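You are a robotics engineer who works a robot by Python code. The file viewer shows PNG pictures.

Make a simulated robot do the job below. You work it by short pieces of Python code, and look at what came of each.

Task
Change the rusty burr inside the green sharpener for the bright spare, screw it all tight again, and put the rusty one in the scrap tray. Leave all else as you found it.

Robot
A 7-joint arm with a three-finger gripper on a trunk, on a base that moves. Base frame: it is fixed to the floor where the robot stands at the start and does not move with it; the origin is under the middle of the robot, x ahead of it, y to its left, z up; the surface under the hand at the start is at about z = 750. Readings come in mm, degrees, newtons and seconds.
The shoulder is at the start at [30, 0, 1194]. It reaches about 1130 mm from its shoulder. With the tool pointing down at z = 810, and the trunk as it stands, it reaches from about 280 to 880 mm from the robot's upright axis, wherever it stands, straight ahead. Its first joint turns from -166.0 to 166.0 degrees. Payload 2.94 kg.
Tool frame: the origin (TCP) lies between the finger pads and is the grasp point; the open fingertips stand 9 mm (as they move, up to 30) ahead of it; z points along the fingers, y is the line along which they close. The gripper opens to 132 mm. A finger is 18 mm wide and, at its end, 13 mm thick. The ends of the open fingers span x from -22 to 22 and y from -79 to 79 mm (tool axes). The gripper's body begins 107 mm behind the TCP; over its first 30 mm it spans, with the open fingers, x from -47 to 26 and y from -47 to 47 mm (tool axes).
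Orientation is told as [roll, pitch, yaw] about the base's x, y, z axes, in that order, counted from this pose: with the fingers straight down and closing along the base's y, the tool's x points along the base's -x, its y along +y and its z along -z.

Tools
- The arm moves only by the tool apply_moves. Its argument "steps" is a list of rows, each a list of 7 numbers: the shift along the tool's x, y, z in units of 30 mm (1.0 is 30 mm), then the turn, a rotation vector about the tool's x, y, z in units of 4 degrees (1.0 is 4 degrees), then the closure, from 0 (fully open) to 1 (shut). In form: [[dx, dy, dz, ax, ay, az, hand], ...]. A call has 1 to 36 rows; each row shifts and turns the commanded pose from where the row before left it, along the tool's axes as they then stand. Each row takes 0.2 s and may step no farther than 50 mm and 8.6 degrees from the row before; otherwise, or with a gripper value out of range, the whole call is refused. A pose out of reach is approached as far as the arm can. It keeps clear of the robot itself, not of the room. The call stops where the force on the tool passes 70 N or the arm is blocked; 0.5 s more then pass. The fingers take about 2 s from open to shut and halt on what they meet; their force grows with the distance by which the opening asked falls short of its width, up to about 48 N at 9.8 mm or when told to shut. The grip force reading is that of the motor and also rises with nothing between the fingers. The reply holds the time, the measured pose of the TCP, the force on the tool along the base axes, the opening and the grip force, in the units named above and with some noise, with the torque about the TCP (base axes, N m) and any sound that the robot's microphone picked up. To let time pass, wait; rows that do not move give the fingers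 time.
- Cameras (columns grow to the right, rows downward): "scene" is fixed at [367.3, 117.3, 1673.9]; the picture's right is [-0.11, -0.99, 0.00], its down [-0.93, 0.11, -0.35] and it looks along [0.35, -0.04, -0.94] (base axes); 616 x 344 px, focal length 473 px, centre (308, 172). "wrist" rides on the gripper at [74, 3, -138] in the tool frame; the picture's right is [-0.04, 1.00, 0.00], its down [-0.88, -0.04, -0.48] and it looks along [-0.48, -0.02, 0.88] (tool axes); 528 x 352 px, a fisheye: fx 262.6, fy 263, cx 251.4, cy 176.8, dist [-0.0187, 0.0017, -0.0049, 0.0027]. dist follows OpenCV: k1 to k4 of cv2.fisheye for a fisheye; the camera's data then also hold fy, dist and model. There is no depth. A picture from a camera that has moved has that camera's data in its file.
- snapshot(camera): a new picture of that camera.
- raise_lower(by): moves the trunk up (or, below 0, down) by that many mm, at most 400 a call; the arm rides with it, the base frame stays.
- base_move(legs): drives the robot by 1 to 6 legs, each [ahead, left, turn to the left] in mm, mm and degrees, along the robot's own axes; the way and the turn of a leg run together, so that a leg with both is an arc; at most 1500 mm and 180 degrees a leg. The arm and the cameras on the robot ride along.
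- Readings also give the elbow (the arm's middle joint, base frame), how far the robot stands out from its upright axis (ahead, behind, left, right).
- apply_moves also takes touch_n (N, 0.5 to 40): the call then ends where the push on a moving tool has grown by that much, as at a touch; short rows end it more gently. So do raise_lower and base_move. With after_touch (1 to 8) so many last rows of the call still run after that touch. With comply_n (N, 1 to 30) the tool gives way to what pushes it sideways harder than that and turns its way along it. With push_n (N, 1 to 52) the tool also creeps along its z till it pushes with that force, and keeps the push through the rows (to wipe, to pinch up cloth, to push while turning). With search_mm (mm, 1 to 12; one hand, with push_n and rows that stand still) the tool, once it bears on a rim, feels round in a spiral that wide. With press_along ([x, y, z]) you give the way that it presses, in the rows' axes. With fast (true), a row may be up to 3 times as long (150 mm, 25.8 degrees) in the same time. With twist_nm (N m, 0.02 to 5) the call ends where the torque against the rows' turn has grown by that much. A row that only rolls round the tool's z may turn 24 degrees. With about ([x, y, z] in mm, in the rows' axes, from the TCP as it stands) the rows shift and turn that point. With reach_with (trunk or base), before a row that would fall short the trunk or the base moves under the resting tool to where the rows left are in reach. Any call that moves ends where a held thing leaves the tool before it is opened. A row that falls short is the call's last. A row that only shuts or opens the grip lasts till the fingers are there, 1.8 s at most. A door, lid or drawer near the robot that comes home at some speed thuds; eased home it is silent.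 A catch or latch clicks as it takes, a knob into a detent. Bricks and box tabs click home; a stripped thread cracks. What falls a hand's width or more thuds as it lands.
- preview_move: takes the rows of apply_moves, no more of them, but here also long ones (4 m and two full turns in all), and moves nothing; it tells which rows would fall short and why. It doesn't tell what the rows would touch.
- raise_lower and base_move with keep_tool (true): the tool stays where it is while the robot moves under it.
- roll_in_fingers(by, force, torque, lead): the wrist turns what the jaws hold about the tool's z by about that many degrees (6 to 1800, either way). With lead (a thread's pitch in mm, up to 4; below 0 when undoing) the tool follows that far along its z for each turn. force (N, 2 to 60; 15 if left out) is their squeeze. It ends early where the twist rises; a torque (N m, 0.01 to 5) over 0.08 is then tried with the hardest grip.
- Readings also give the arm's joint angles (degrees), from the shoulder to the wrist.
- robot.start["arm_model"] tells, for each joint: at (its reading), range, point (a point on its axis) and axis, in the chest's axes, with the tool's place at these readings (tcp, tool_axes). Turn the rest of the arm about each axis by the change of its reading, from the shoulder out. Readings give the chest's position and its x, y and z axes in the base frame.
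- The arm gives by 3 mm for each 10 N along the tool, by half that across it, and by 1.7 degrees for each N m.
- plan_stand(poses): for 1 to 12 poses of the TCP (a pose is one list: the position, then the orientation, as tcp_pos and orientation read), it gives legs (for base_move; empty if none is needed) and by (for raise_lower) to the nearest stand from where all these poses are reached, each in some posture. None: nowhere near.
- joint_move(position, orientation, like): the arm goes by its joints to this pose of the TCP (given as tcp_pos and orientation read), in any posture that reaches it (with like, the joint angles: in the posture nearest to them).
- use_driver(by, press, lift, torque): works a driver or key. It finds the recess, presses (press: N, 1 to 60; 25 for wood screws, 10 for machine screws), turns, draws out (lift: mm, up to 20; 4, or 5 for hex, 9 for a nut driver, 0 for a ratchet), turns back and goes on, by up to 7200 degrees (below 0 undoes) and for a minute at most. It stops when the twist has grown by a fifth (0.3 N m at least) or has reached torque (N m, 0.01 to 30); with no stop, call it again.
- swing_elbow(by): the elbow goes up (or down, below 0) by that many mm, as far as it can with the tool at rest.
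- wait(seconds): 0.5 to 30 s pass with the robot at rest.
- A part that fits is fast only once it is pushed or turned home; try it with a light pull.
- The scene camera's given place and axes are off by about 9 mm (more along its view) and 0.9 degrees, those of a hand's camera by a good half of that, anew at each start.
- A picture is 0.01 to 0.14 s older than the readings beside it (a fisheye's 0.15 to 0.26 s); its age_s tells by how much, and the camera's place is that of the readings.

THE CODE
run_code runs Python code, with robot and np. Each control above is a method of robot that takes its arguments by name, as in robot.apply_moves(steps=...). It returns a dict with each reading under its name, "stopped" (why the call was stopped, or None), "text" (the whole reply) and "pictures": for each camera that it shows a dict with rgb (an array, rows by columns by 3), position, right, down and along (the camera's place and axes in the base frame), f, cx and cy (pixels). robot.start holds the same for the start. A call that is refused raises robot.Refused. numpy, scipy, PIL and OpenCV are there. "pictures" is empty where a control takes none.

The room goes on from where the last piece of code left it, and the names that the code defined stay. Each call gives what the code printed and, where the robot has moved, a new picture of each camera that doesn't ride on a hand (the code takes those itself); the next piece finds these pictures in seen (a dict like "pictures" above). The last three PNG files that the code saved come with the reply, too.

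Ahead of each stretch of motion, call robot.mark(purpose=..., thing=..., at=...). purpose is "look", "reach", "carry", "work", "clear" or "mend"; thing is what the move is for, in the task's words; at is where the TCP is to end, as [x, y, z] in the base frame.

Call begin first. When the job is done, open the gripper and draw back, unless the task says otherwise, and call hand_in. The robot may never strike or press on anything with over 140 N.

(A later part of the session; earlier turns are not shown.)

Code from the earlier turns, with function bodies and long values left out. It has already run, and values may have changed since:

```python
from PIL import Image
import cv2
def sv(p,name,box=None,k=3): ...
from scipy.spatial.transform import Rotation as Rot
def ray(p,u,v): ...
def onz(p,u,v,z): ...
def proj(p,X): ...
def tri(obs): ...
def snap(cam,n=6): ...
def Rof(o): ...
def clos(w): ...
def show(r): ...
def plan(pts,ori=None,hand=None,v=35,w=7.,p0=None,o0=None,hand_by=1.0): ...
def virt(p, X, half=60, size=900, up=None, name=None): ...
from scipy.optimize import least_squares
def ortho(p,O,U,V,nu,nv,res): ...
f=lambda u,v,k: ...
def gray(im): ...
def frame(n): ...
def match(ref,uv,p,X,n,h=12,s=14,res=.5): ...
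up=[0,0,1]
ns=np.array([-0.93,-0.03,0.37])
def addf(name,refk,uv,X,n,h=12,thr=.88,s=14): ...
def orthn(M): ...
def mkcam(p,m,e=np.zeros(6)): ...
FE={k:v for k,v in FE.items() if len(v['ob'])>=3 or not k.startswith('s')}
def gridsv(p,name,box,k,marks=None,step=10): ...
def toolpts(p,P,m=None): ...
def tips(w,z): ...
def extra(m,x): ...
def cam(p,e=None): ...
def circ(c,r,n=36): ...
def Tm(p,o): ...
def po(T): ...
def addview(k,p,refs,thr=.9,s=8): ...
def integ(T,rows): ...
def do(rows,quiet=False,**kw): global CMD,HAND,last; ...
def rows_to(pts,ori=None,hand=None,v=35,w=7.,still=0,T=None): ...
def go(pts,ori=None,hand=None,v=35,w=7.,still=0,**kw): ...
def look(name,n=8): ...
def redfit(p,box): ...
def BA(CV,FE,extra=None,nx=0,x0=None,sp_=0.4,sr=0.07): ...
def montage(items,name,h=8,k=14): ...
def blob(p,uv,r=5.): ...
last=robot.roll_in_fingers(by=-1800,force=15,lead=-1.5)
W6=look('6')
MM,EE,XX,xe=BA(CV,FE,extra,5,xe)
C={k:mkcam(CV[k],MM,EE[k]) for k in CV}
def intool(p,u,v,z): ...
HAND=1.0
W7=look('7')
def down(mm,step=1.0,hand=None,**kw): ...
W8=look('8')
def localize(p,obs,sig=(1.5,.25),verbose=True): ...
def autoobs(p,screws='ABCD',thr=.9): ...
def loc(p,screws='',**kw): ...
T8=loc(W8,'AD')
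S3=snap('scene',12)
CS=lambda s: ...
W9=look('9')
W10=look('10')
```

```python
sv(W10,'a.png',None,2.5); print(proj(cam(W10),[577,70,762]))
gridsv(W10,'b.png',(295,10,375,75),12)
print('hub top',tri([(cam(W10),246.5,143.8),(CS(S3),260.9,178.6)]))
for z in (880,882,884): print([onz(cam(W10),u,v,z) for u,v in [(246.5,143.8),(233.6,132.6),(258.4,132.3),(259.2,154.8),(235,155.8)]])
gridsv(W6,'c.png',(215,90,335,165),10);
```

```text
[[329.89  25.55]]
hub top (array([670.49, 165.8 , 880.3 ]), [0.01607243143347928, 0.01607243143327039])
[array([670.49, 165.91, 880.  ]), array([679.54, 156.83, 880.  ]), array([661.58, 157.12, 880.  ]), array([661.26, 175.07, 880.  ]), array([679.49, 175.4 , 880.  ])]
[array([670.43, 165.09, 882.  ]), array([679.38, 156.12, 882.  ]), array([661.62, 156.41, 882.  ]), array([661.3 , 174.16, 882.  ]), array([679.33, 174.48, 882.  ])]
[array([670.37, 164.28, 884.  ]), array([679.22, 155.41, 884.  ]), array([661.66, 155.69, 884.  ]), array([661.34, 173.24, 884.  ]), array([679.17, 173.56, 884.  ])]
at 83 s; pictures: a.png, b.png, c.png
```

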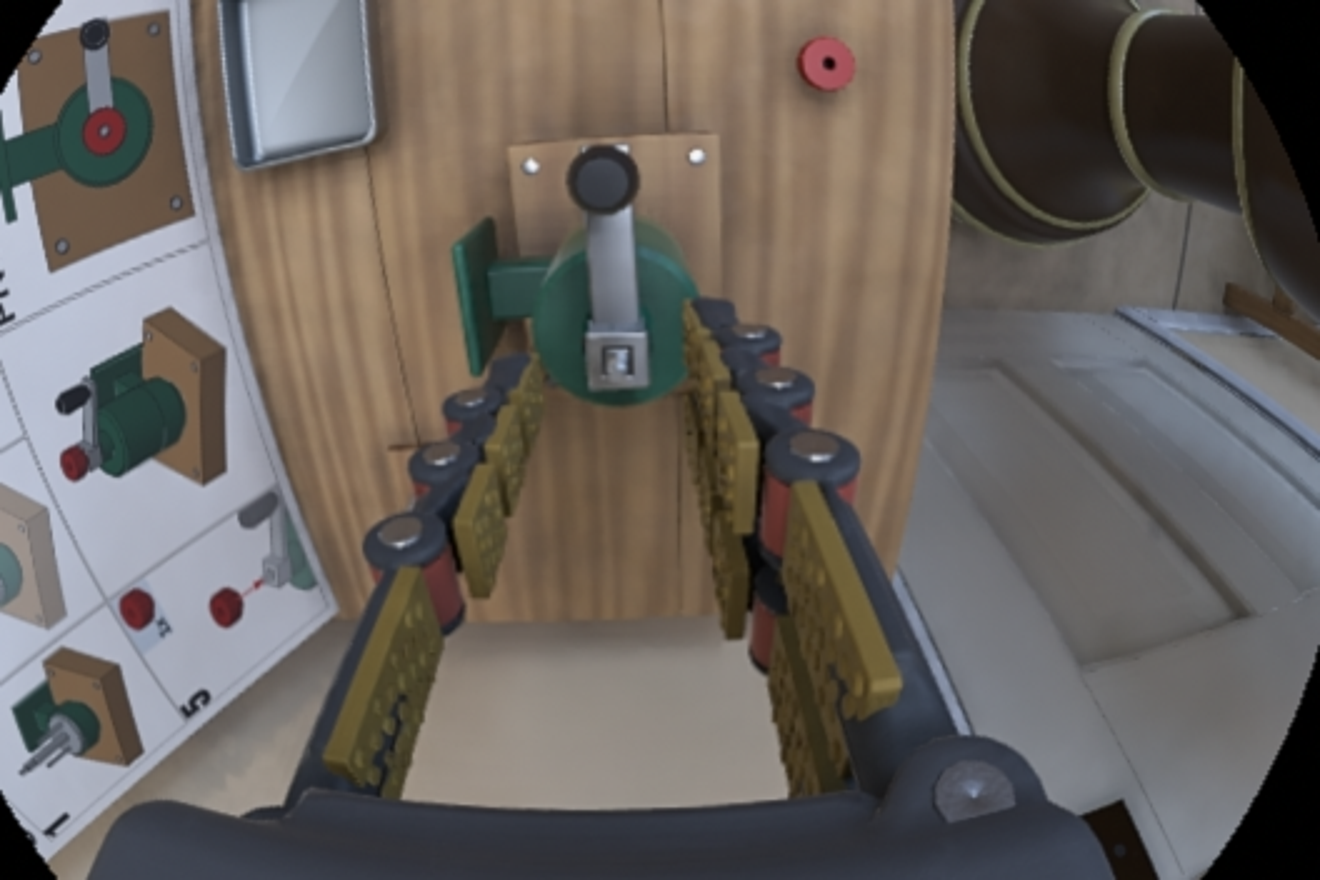

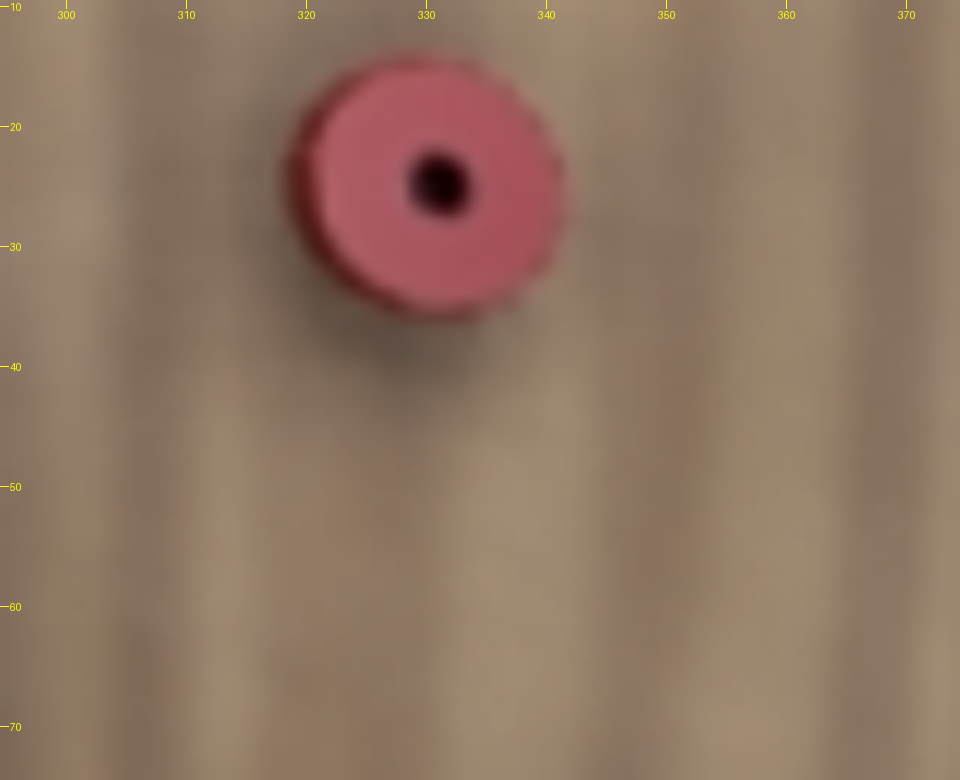

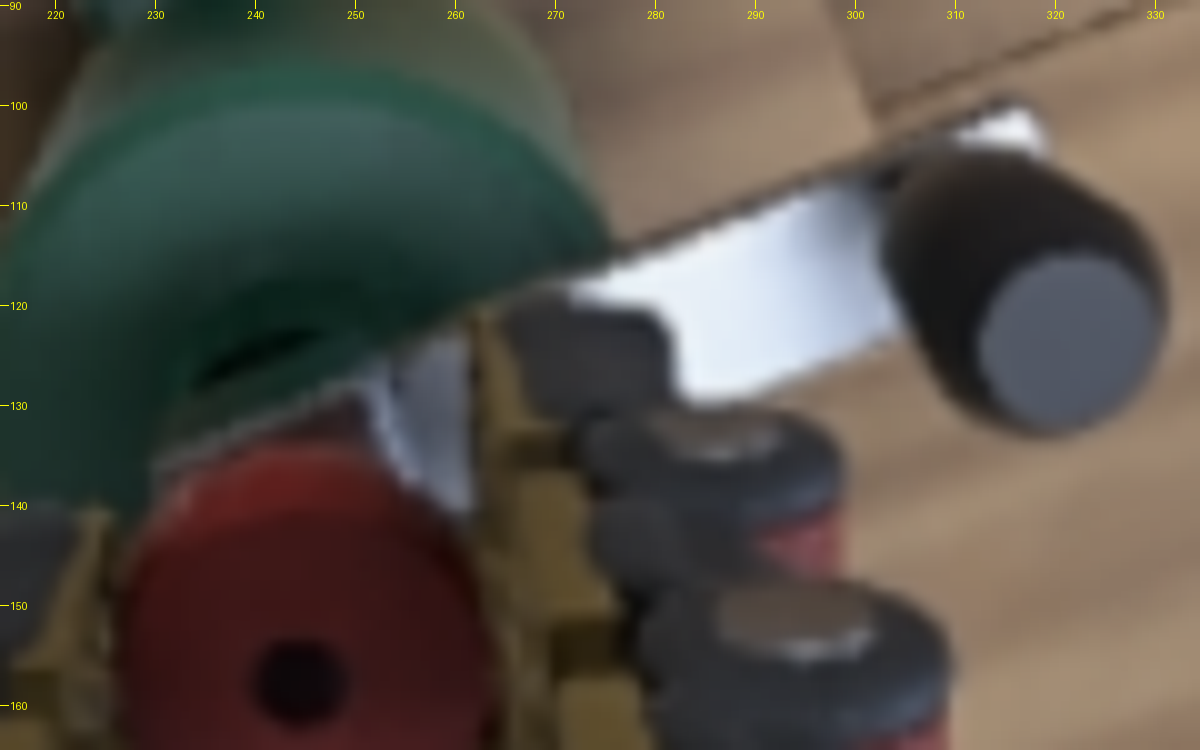

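```python
print('knob',onz(cam(W10),240.3,72.4,902.3),'nut',onz(cam(W10),331.1,24.8,765.5))
CMD=Tm([671.3,165.3,925.3],[0,-0.25,91.4])
go([670.6,165.8,900.8],[0,0,91.4],hand=clos(30),v=9,still=1)
W11=look('11'); T11=loc(W11,'CD')
do([[0,0,0,0,0,0,1.0]]*1+[[0,0,0,0,0,0,1.0]]*2)
W12=look('12'); T12=loc(W12,'CD')
Image.fromarray(np.hstack([np.array(gridsv(w_,None,(195,50,305,200),7)) for w_ in (W11,W12)])).save('a.png')
```

```text
knob [671.98 110.71 902.3 ] nut [576.63  69.25 765.5 ]
{'time': 84.4, 'tcp_pos': [670.3, 165.6, 899.6], 'orientation': [0.2, -0.2, 91.3], 'contact_force': [-0.8, 0.7, -0.7], 'ft_torque': [0.0, 0.01, -0.01], 'gripper_width': 30.3, 'grip_force': 0.0, 'stopped': None}
   joint angles: [-14.4, 33.6, 29.7, 73.3, 0.4, 43.3, -77.2]
   joints allow a turn about the tool's z of: [250.0, -90.0]
   read-cmd [-0.3 -0.2 -1.2]
  loc [670.89 164.94 898.5 ] [ 0.04 -0.3  91.34] sd [0.24 0.24 0.55 0.06 0.12 0.05] n 41 med 0.08 last [0.23 0.04 0.59 0.14]
{'time': 85.9, 'tcp_pos': [670.2, 165.7, 899.7], 'orientation': [0.3, -0.1, 91.3], 'contact_force': [-0.3, -0.4, 0.1], 'ft_torque': [0.04, 0.03, -0.01], 'gripper_width': 17.9, 'grip_force': 47.7, 'stopped': None}
   mean force: [-0.2, 0.1, -0.19]
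   joint angles: [-14.4, 33.6, 29.6, 73.3, 0.4, 43.4, -77.2]
   joints allow a turn about the tool's z of: [250.0, -90.0]
   read-cmd [-0.4 -0.1 -1.1]
  loc [670.85 164.93 899.04] [ 0.07 -0.3  91.34] sd [0.25 0.25 0.56 0.06 0.12 0.05] n 41 med 0.1 last [0.22 0.07 0.73 0.13]
at 86 s; pictures: scene, a.png
```

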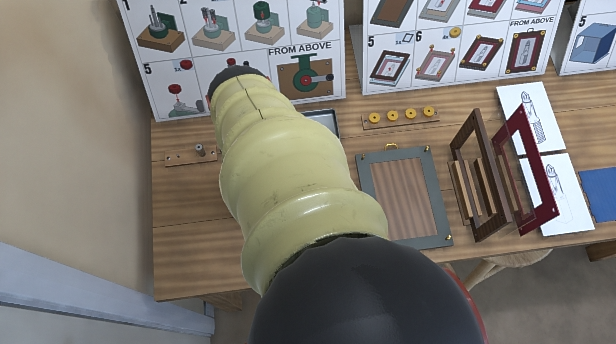

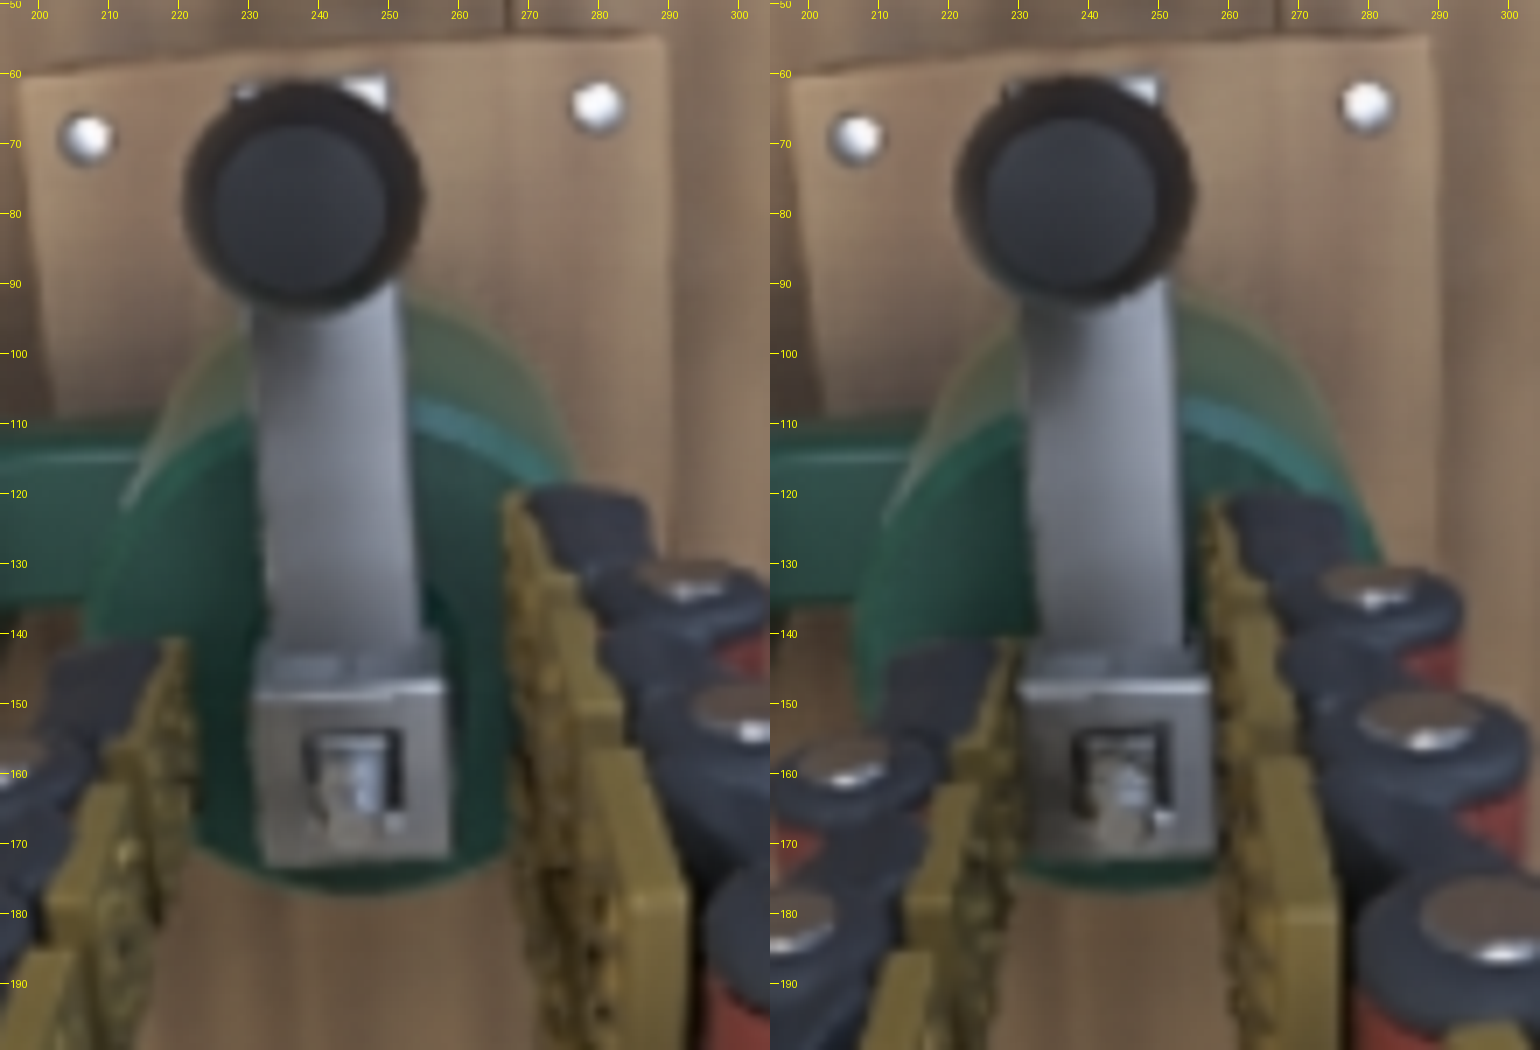

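```python
CRANKPOSE=T12.copy(); CRANKREAD=(last['tcp_pos'],last['orientation']); CMD=T12.copy()
robot.mark(purpose='carry',thing='crank: lift off and set aside on the bench',at=[568,190,780])
p=CMD[:3,3].copy()
go(p+[0,0,32],v=5,touch_n=12)
if not last['stopped']:
    W13=look('13'); loc(W13,'CD')
    go([p+[0,0,55],[585,186,940],[568,190,860],[568,190,787]],[0,0,91.3],v=28)
    down(14,1.0,touch_n=3)
    W14=look('14'); sv(W14,'b.png',None,2)
    Image.fromarray(np.hstack([np.array(gridsv(w_,None,(195,50,305,200),7)) for w_ in (W13,W14)])).save('a.png')
```

```text
{'time': 87.8, 'tcp_pos': [672.2, 165.4, 930.7], 'orientation': [0.3, -0.1, 91.3], 'contact_force': [-0.6, -0.5, -0.2], 'ft_torque': [0.04, -0.04, -0.01], 'gripper_width': 17.9, 'grip_force': 48.1, 'stopped': None}
   joint angles: [-14.4, 31.3, 28.6, 73.9, 0.3, 46.0, -77.2]
   joints allow a turn about the tool's z of: [250.0, -90.0]
   read-cmd [ 1.35  0.47 -0.34]
  loc [671.53 164.78 929.36] [ 0.07 -0.3  91.33] sd [0.26 0.27 0.5  0.06 0.11 0.05] n 53 med 0.08 last [0.33 0.08 0.7  0.09]
{'time': 90.4, 'tcp_pos': [567.6, 190.8, 787.1], 'orientation': [0.1, 0.3, 91.3], 'contact_force': [-0.1, 0.3, -0.4], 'ft_torque': [0.08, 0.0, -0.02], 'gripper_width': 17.9, 'grip_force': 47.8, 'stopped': None}
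   joint angles: [-19.6, 32.5, 39.4, 81.9, -0.2, 25.9, -71.6]
   joints allow a turn about the tool's z of: [240.0, -100.0]
   read-cmd [-0.4  0.8  0.1]
{'time': 93.1, 'tcp_pos': [570.7, 190.2, 779.5], 'orientation': [0.1, 0.3, 91.3], 'contact_force': [-0.7, 0.1, -0.9], 'ft_torque': [-0.02, 0.0, -0.02], 'gripper_width': 17.9, 'grip_force': 47.1, 'stopped': "stopped in row 11: the force on the tool changed by as much as was asked; the commanded pose now lies on the row's line, as far along as the tool got"}
   joint angles: [-19.5, 33.6, 39.5, 81.2, -0.4, 25.6, -71.5]
   joints allow a turn about the tool's z of: [240.0, -100.0]
   stopped in row 11: the force on the tool changed by as much as was asked; the commanded pose now lies on the row's line, as far along as the tool got
  !! CMD reset to reading; was (array([568., 190., 773.]), array([ 0. ,  0. , 91.3]))
at 93 s; pictures: scene, b.png, a.png
```

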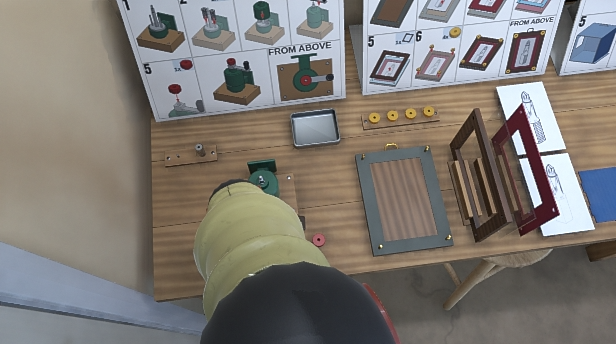

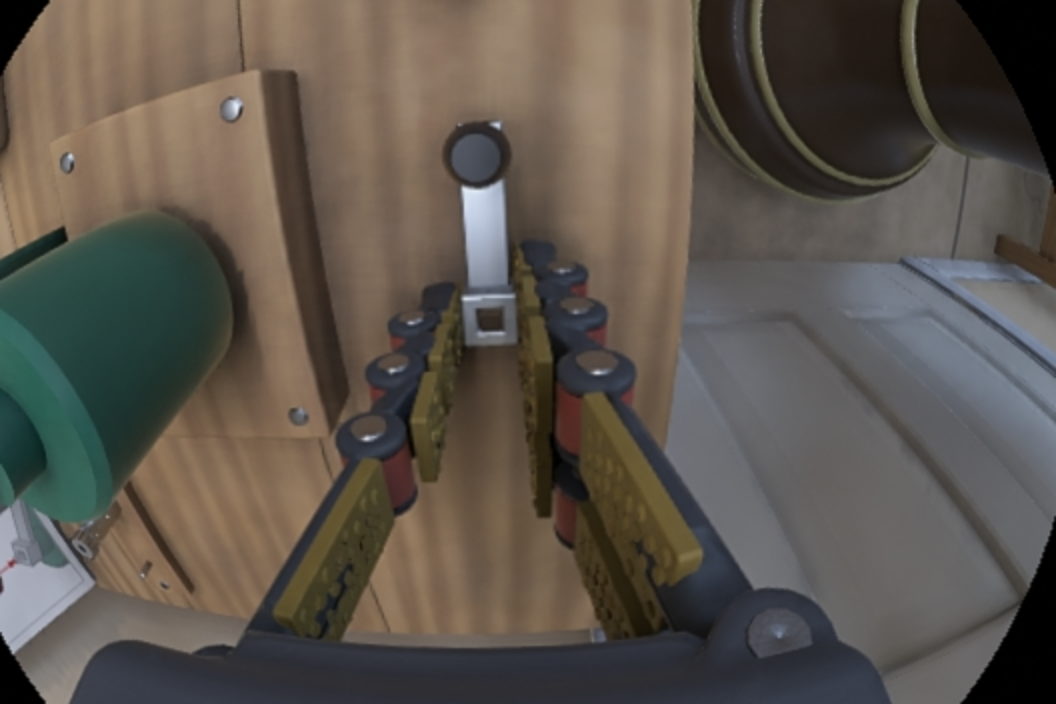

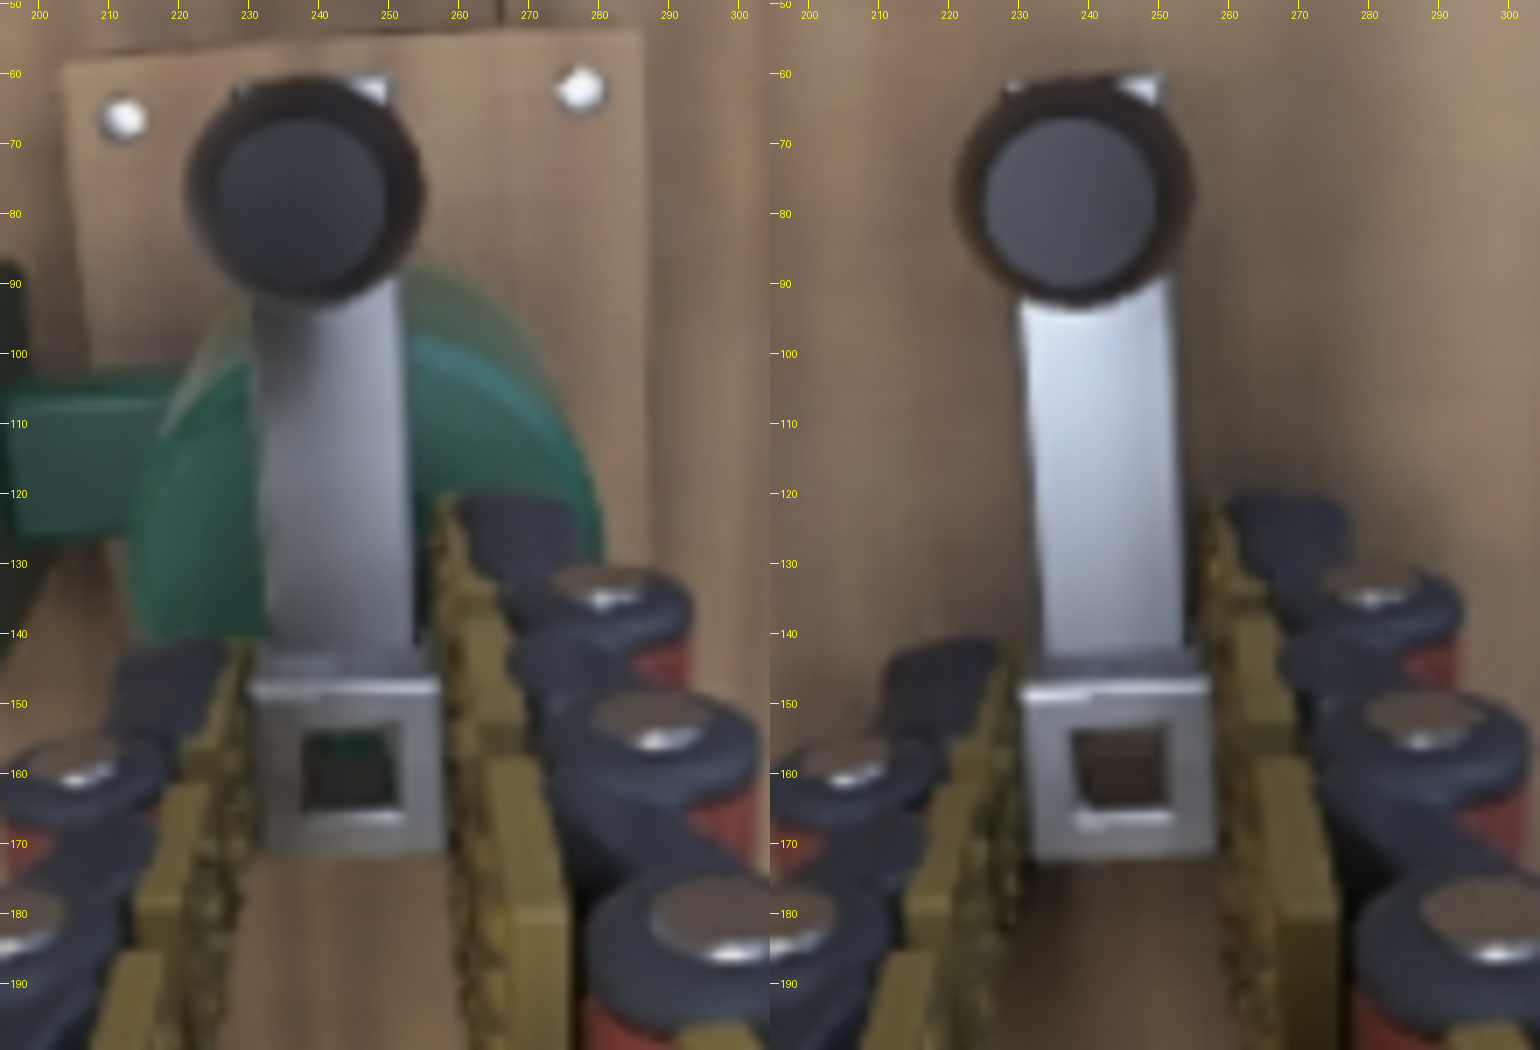

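```python
T14=loc(W14,'ACD'); CMD=T14.copy(); CRANKPARK=T14.copy()
robot.mark(purpose='clear',thing='crank',at=[569,190,830])
do([[0,0,0,0,0,0,clos(32)]]*3)
W15=look('15')
print('plate top L',tri([(CS(S3),247.3,162.5),(C['6'],193,75),(C['1'],375.2,113),(C['3'],305.5,86.5)]))
print('plate top R',tri([(CS(S3),274,159.3),(C['6'],246,51),(cam(W10),183.5,98.5)]))
print('neck',tri([(C['3'],297,98.5),(C['6'],215,70)]),tri([(C['3'],297,117.5),(C['6'],233,61.5),(cam(W10),195,108.5)]))
ax=np.array([670.6,165.8])
mod=np.vstack([circ([*ax,858],28,48),circ([*ax,868],11),circ([*ax,806],28,48),circ([*ax,777],26,48)])
gridsv(W14,'a.png',(0,80,180,300),5,proj(cam(W14),mod))
gridsv(W15,'b.png',(195,50,305,200),6);
```

```text
loc [569.21 189.79 778.53] [-0.11  0.36 91.18] sd [0.21 0.26 0.43 0.21 0.23 0.14] n 3 med 0.29 last [0.13 0.29 0.92]
{'time': 94.5, 'tcp_pos': [570.5, 190.1, 779.9], 'orientation': [0.2, 0.4, 91.3], 'contact_force': [-0.6, 0.5, 0.6], 'ft_torque': [0.0, -0.05, 0.02], 'gripper_width': 31.9, 'grip_force': 0.0, 'stopped': None}
   mean force: [-0.1, -0.06, 0.18]
   joint angles: [-19.5, 33.6, 39.4, 81.2, -0.4, 25.7, -71.4]
   joints allow a turn about the tool's z of: [240.0, -100.0]
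   read-cmd [1.29 0.31 1.37]
plate top L (array([729.54, 194.23, 820.38]), [0.40796510686181947, 0.27323283405629306, 0.426397404813892, 0.2821203001046914])
plate top R (array([730.17, 140.94, 821.73]), [0.3093738899120303, 0.4535110158855627, 0.5444214547539036])
neck (array([724.63, 177.2 , 796.81]), [0.41392840744857146, 0.4139284074483957]) (array([724.82, 157.  , 799.23]), [0.13743339217329212, 0.33475781458402826, 0.3086899253210775])
at 94 s; pictures: scene, a.png, b.png
```

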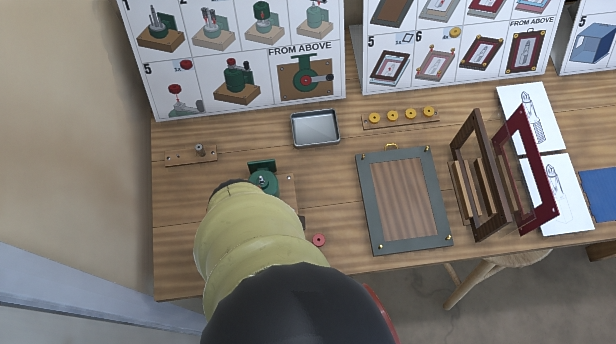

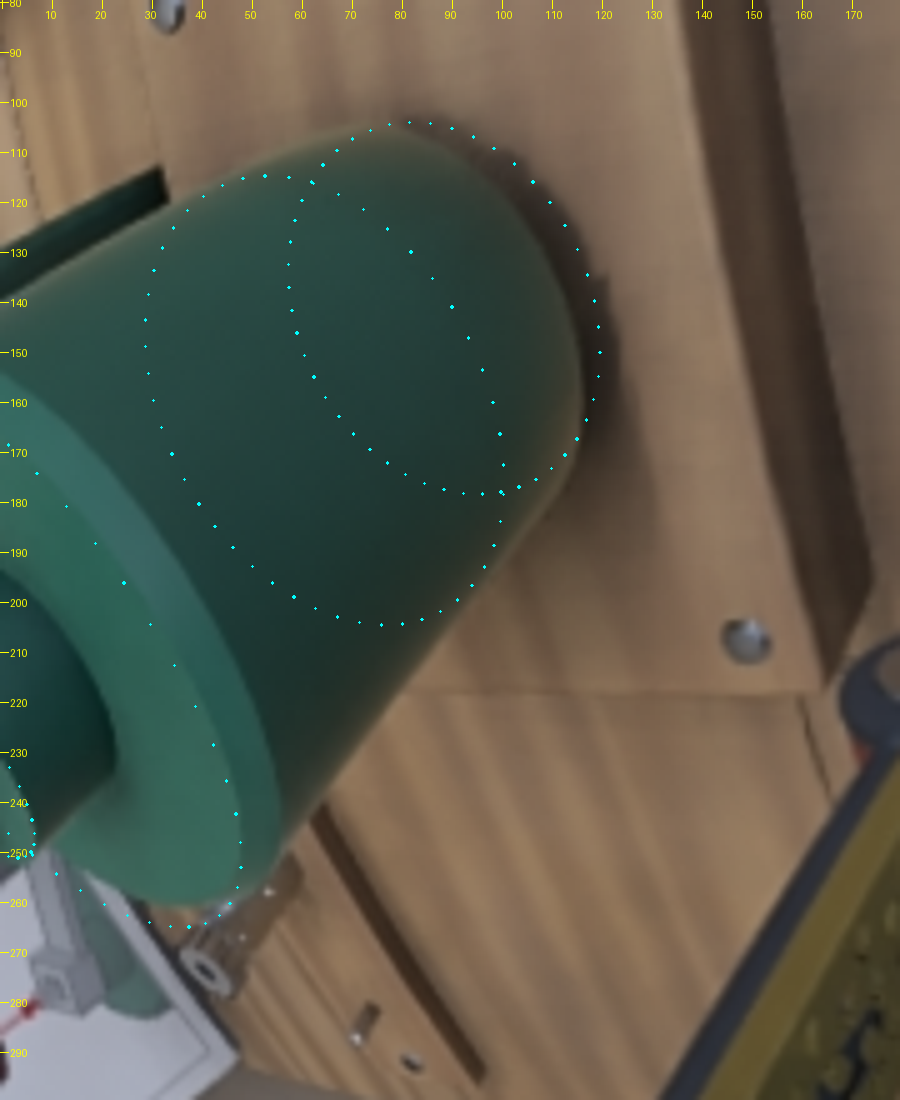

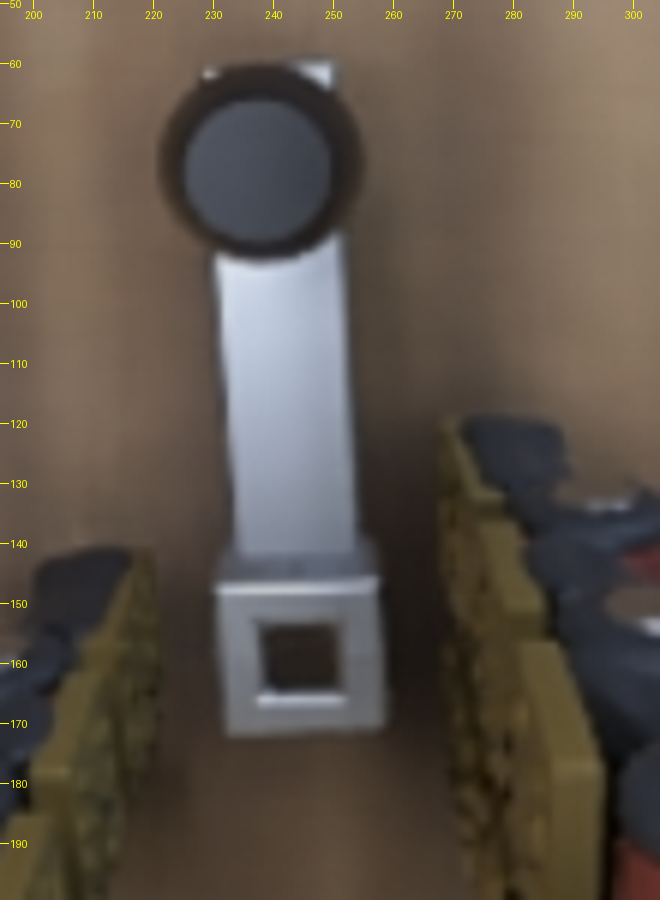

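```python
robot.mark(purpose='reach',thing='green hood of the sharpener',at=[670.6,165.8,861])
go([[569.2,189.8,870],[590,185,948],[670.4,165.8,948],[670.4,165.8,900]],[0,0,91.4],hand=clos(74),v=28,still=1)
W16=look('16'); T=loc(W16,'CD'); CMD[:3,3]=T[:3,3]
go([670.6,165.8,862],v=11,still=1)
W17=look('17'); T17=loc(W17,'CD')
Image.fromarray(np.hstack([np.array(gridsv(w_,None,(195,100,305,240),7)) for w_ in (W16,W17)])).save('a.png'); sv(W17,'b.png',None,2)
```

```text
{'time': 97.2, 'tcp_pos': [669.3, 167.4, 902.0], 'orientation': [0.0, -0.1, 91.4], 'contact_force': [-0.5, 0.5, -0.5], 'ft_torque': [0.0, -0.01, -0.04], 'gripper_width': 74.0, 'grip_force': 0.1, 'stopped': None}
   joint angles: [-14.5, 33.0, 29.9, 73.6, 0.2, 43.2, -76.9]
   joints allow a turn about the tool's z of: [250.0, -90.0]
   read-cmd [-1.1  1.6  2. ]
  loc [670.78 165.09 904.96] [-0.19 -0.22 91.39] sd [0.28 0.26 0.56 0.06 0.12 0.05] n 42 med 0.15 last [0.24 0.15 0.44 0.28]
{'time': 98.8, 'tcp_pos': [670.8, 167.2, 858.2], 'orientation': [0.0, -0.1, 91.4], 'contact_force': [-0.7, -0.3, -0.7], 'ft_torque': [0.0, -0.01, 0.05], 'gripper_width': 74.0, 'grip_force': 0.1, 'stopped': None}
   joint angles: [-14.6, 36.7, 31.1, 72.0, 0.2, 39.9, -76.9]
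   joints allow a turn about the tool's z of: [250.0, -90.0]
  !! CMD reset to reading; was (array([670.6, 165.8, 862. ]), array([ 0. ,  0. , 91.4]))
  loc [670.62 165.67 858.59] [-0.3  -0.33 91.45] sd [0.22 0.21 0.58 0.09 0.13 0.04] n 25 med 0.15 last [0.14 0.22 0.37 0.31]
at 99 s; pictures: scene, a.png, b.png
```

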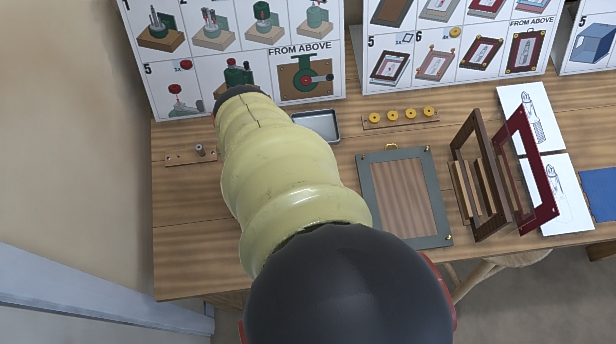

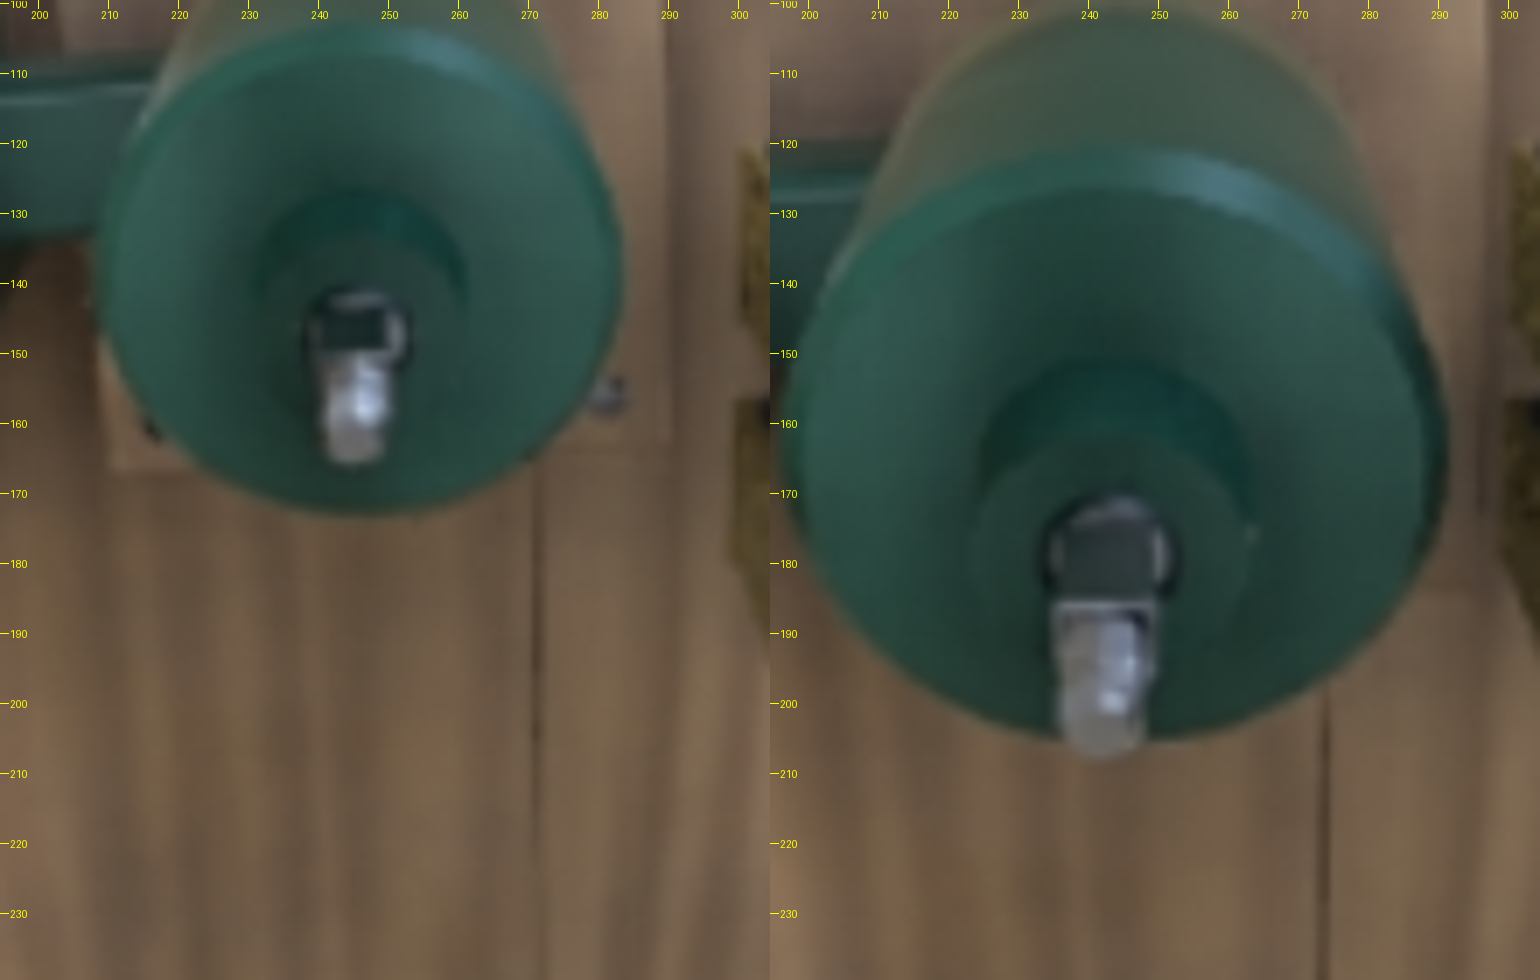

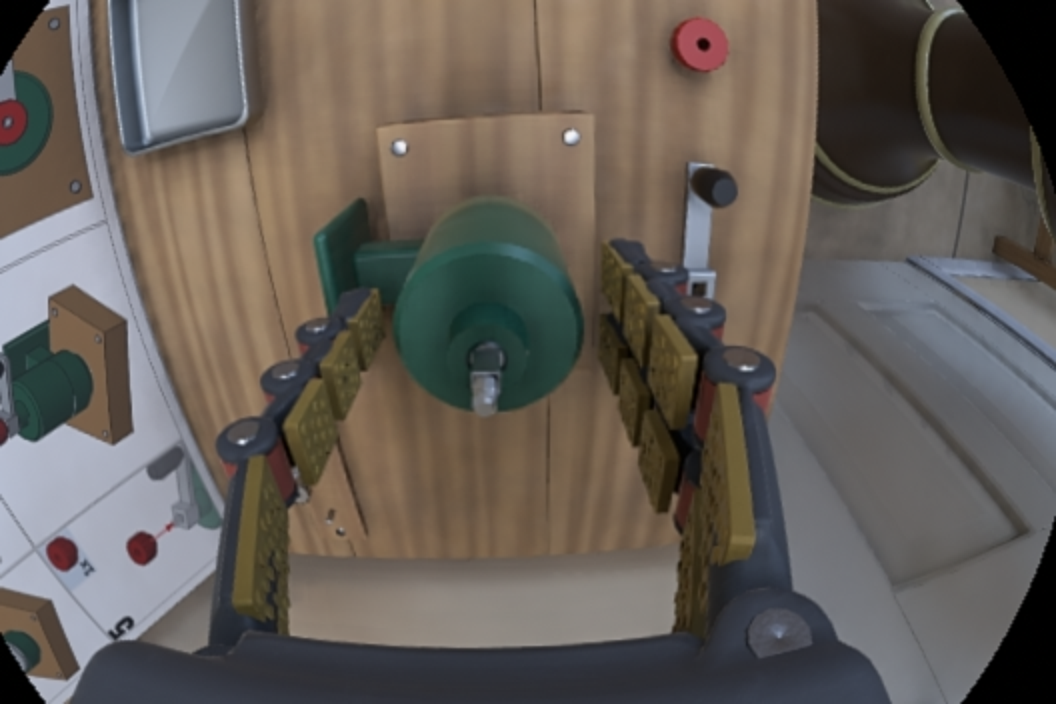

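```python
CMD=T17.copy(); CMD[:3,:3]=Rof([-0.1,-0.15,91.4])
do([[0,0,0,0,0,0,clos(46)]]*3)
W18=look('18'); T18=loc(W18,'CD'); HOODPOSE=T18.copy(); HOODREAD=(last['tcp_pos'],last['orientation'])
CMD[:3,3]=T18[:3,3]; p=CMD[:3,3].copy()
robot.mark(purpose='carry',thing='green hood: lift off and set aside on the bench',at=[590,295,805])
go(p+[0,0,30],v=5,touch_n=12)
W19=look('19'); T19=loc(W19,'CD')
Image.fromarray(np.hstack([np.array(gridsv(w_,None,(190,80,300,220),7)) for w_ in (W18,W19)])).save('a.png')
```

```text
{'time': 100.3, 'tcp_pos': [670.9, 167.3, 859.3], 'orientation': [0.0, 0.0, 91.4], 'contact_force': [1.5, -0.1, 0.6], 'ft_torque': [0.03, -0.09, -0.01], 'gripper_width': 56.3, 'grip_force': 44.7, 'stopped': None}
   mean force: [0.91, 0.06, 0.05]
   joint angles: [-14.5, 36.6, 31.1, 72.1, 0.1, 39.8, -76.9]
   joints allow a turn about the tool's z of: [250.0, -90.0]
   read-cmd [0.28 1.63 0.71]
  loc [670.94 165.12 857.3 ] [-0.27 -0.29 91.46] sd [0.21 0.21 0.57 0.09 0.12 0.04] n 25 med 0.15 last [0.1  0.16 0.31 0.32]
{'time': 103.0, 'tcp_pos': [669.1, 168.7, 889.3], 'orientation': [0.1, 0.0, 91.4], 'contact_force': [1.2, -0.7, -0.9], 'ft_torque': [0.0, -0.01, -0.02], 'gripper_width': 56.3, 'grip_force': 44.6, 'stopped': None}
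   joint angles: [-14.7, 34.1, 30.2, 73.2, 0.1, 42.2, -76.8]
   joints allow a turn about the tool's z of: [250.0, -90.0]
  !! CMD reset to reading; was (array([670.94, 165.12, 887.3 ]), array([-0.1 , -0.15, 91.4 ]))
  loc [669.82 166.54 887.76] [-0.02 -0.16 91.4 ] sd [0.25 0.24 0.64 0.07 0.14 0.05] n 36 med 0.1 last [0.25 0.09 0.81 0.1 ]
at 103 s; pictures: scene, a.png
```

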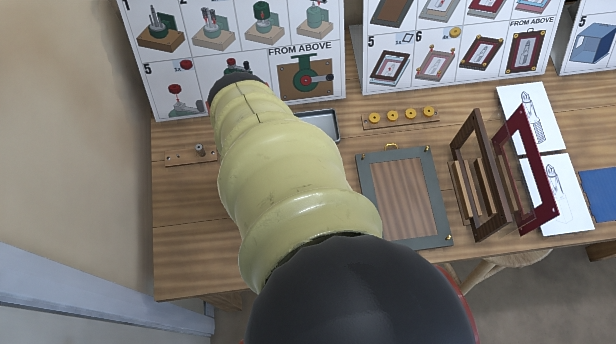

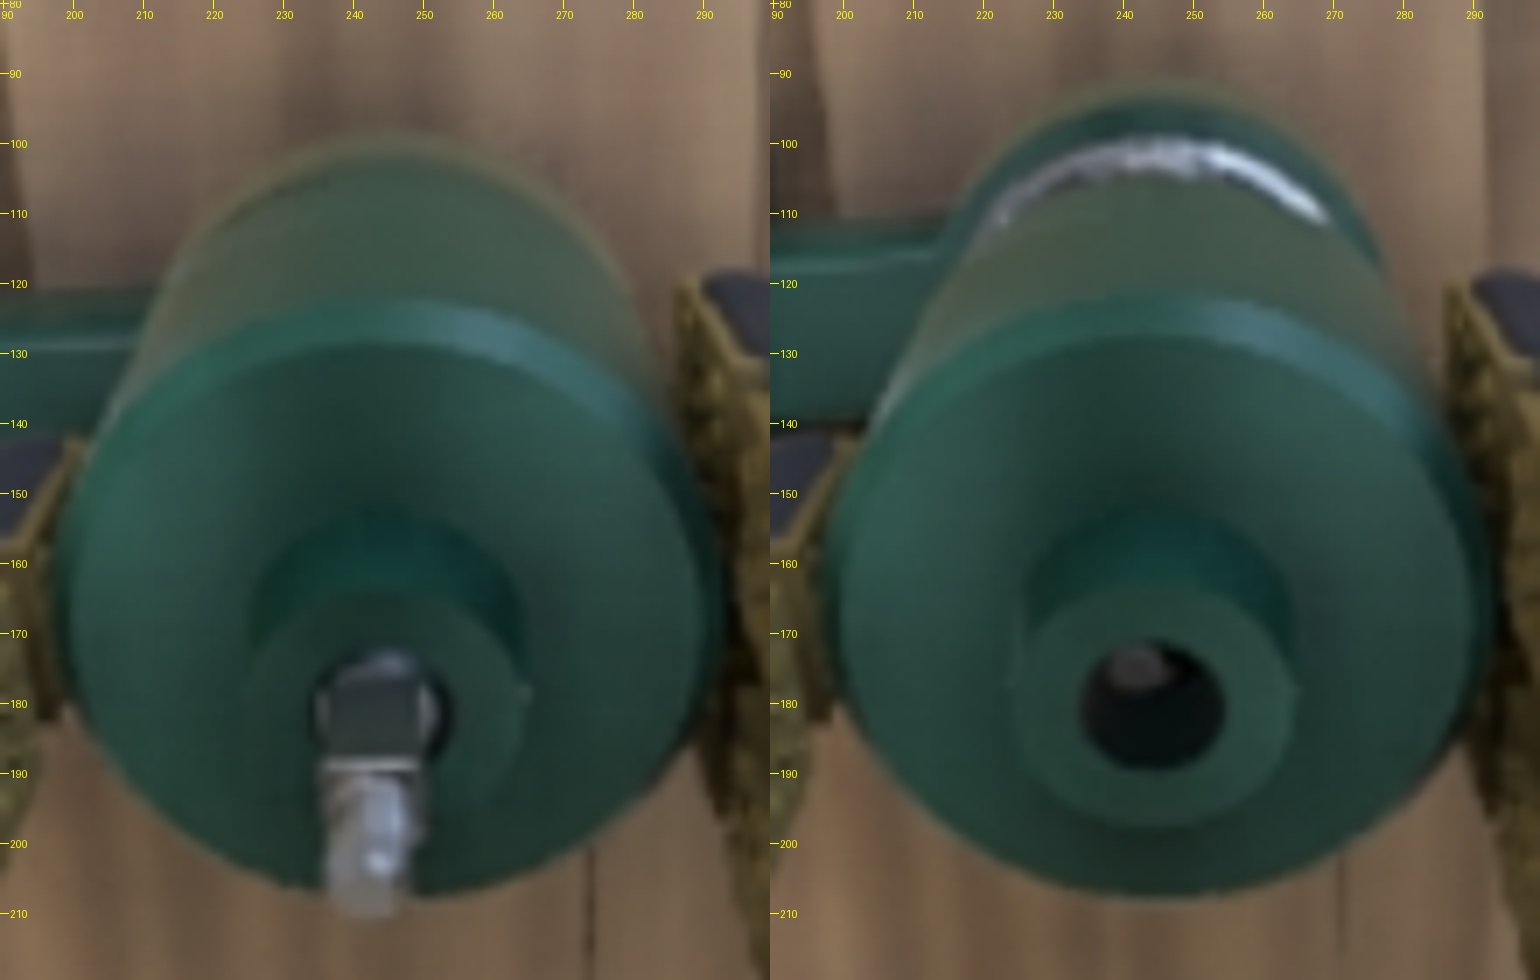

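```python
for z in (50,55,60,65): print(intool(W19,245,104.5,z))
CMD=T19.copy()
go([[670.5,165.9,905],[670.5,165.9,972],[610,262,965],[592,292,900],[592,292,825]],[0,0,91.4],v=22,still=2)
W20=look('20'); sv(W20,'b.png',None,2.5)
S4=snap('scene',12); gridsv(S4,'a.png',(230,150,310,220),12);
```

```text
[28.28  1.55 50.  ]
[27.12  1.38 55.  ]
[25.95  1.21 60.  ]
[24.79  1.04 65.  ]
{'time': 106.8, 'tcp_pos': [591.6, 294.2, 825.0], 'orientation': [0.1, 0.0, 91.4], 'contact_force': [0.0, 0.3, -1.5], 'ft_torque': [0.01, 0.02, 0.01], 'gripper_width': 56.3, 'grip_force': 45.1, 'stopped': None}
   mean force: [-0.04, 0.36, -1.38]
   joint angles: [-27.5, 36.0, 34.0, 74.8, 0.1, 34.8, -64.0]
   joints allow a turn about the tool's z of: [230.0, -100.0]
   read-cmd [-0.4  2.2  0. ]
at 107 s; pictures: scene, b.png, a.png
```

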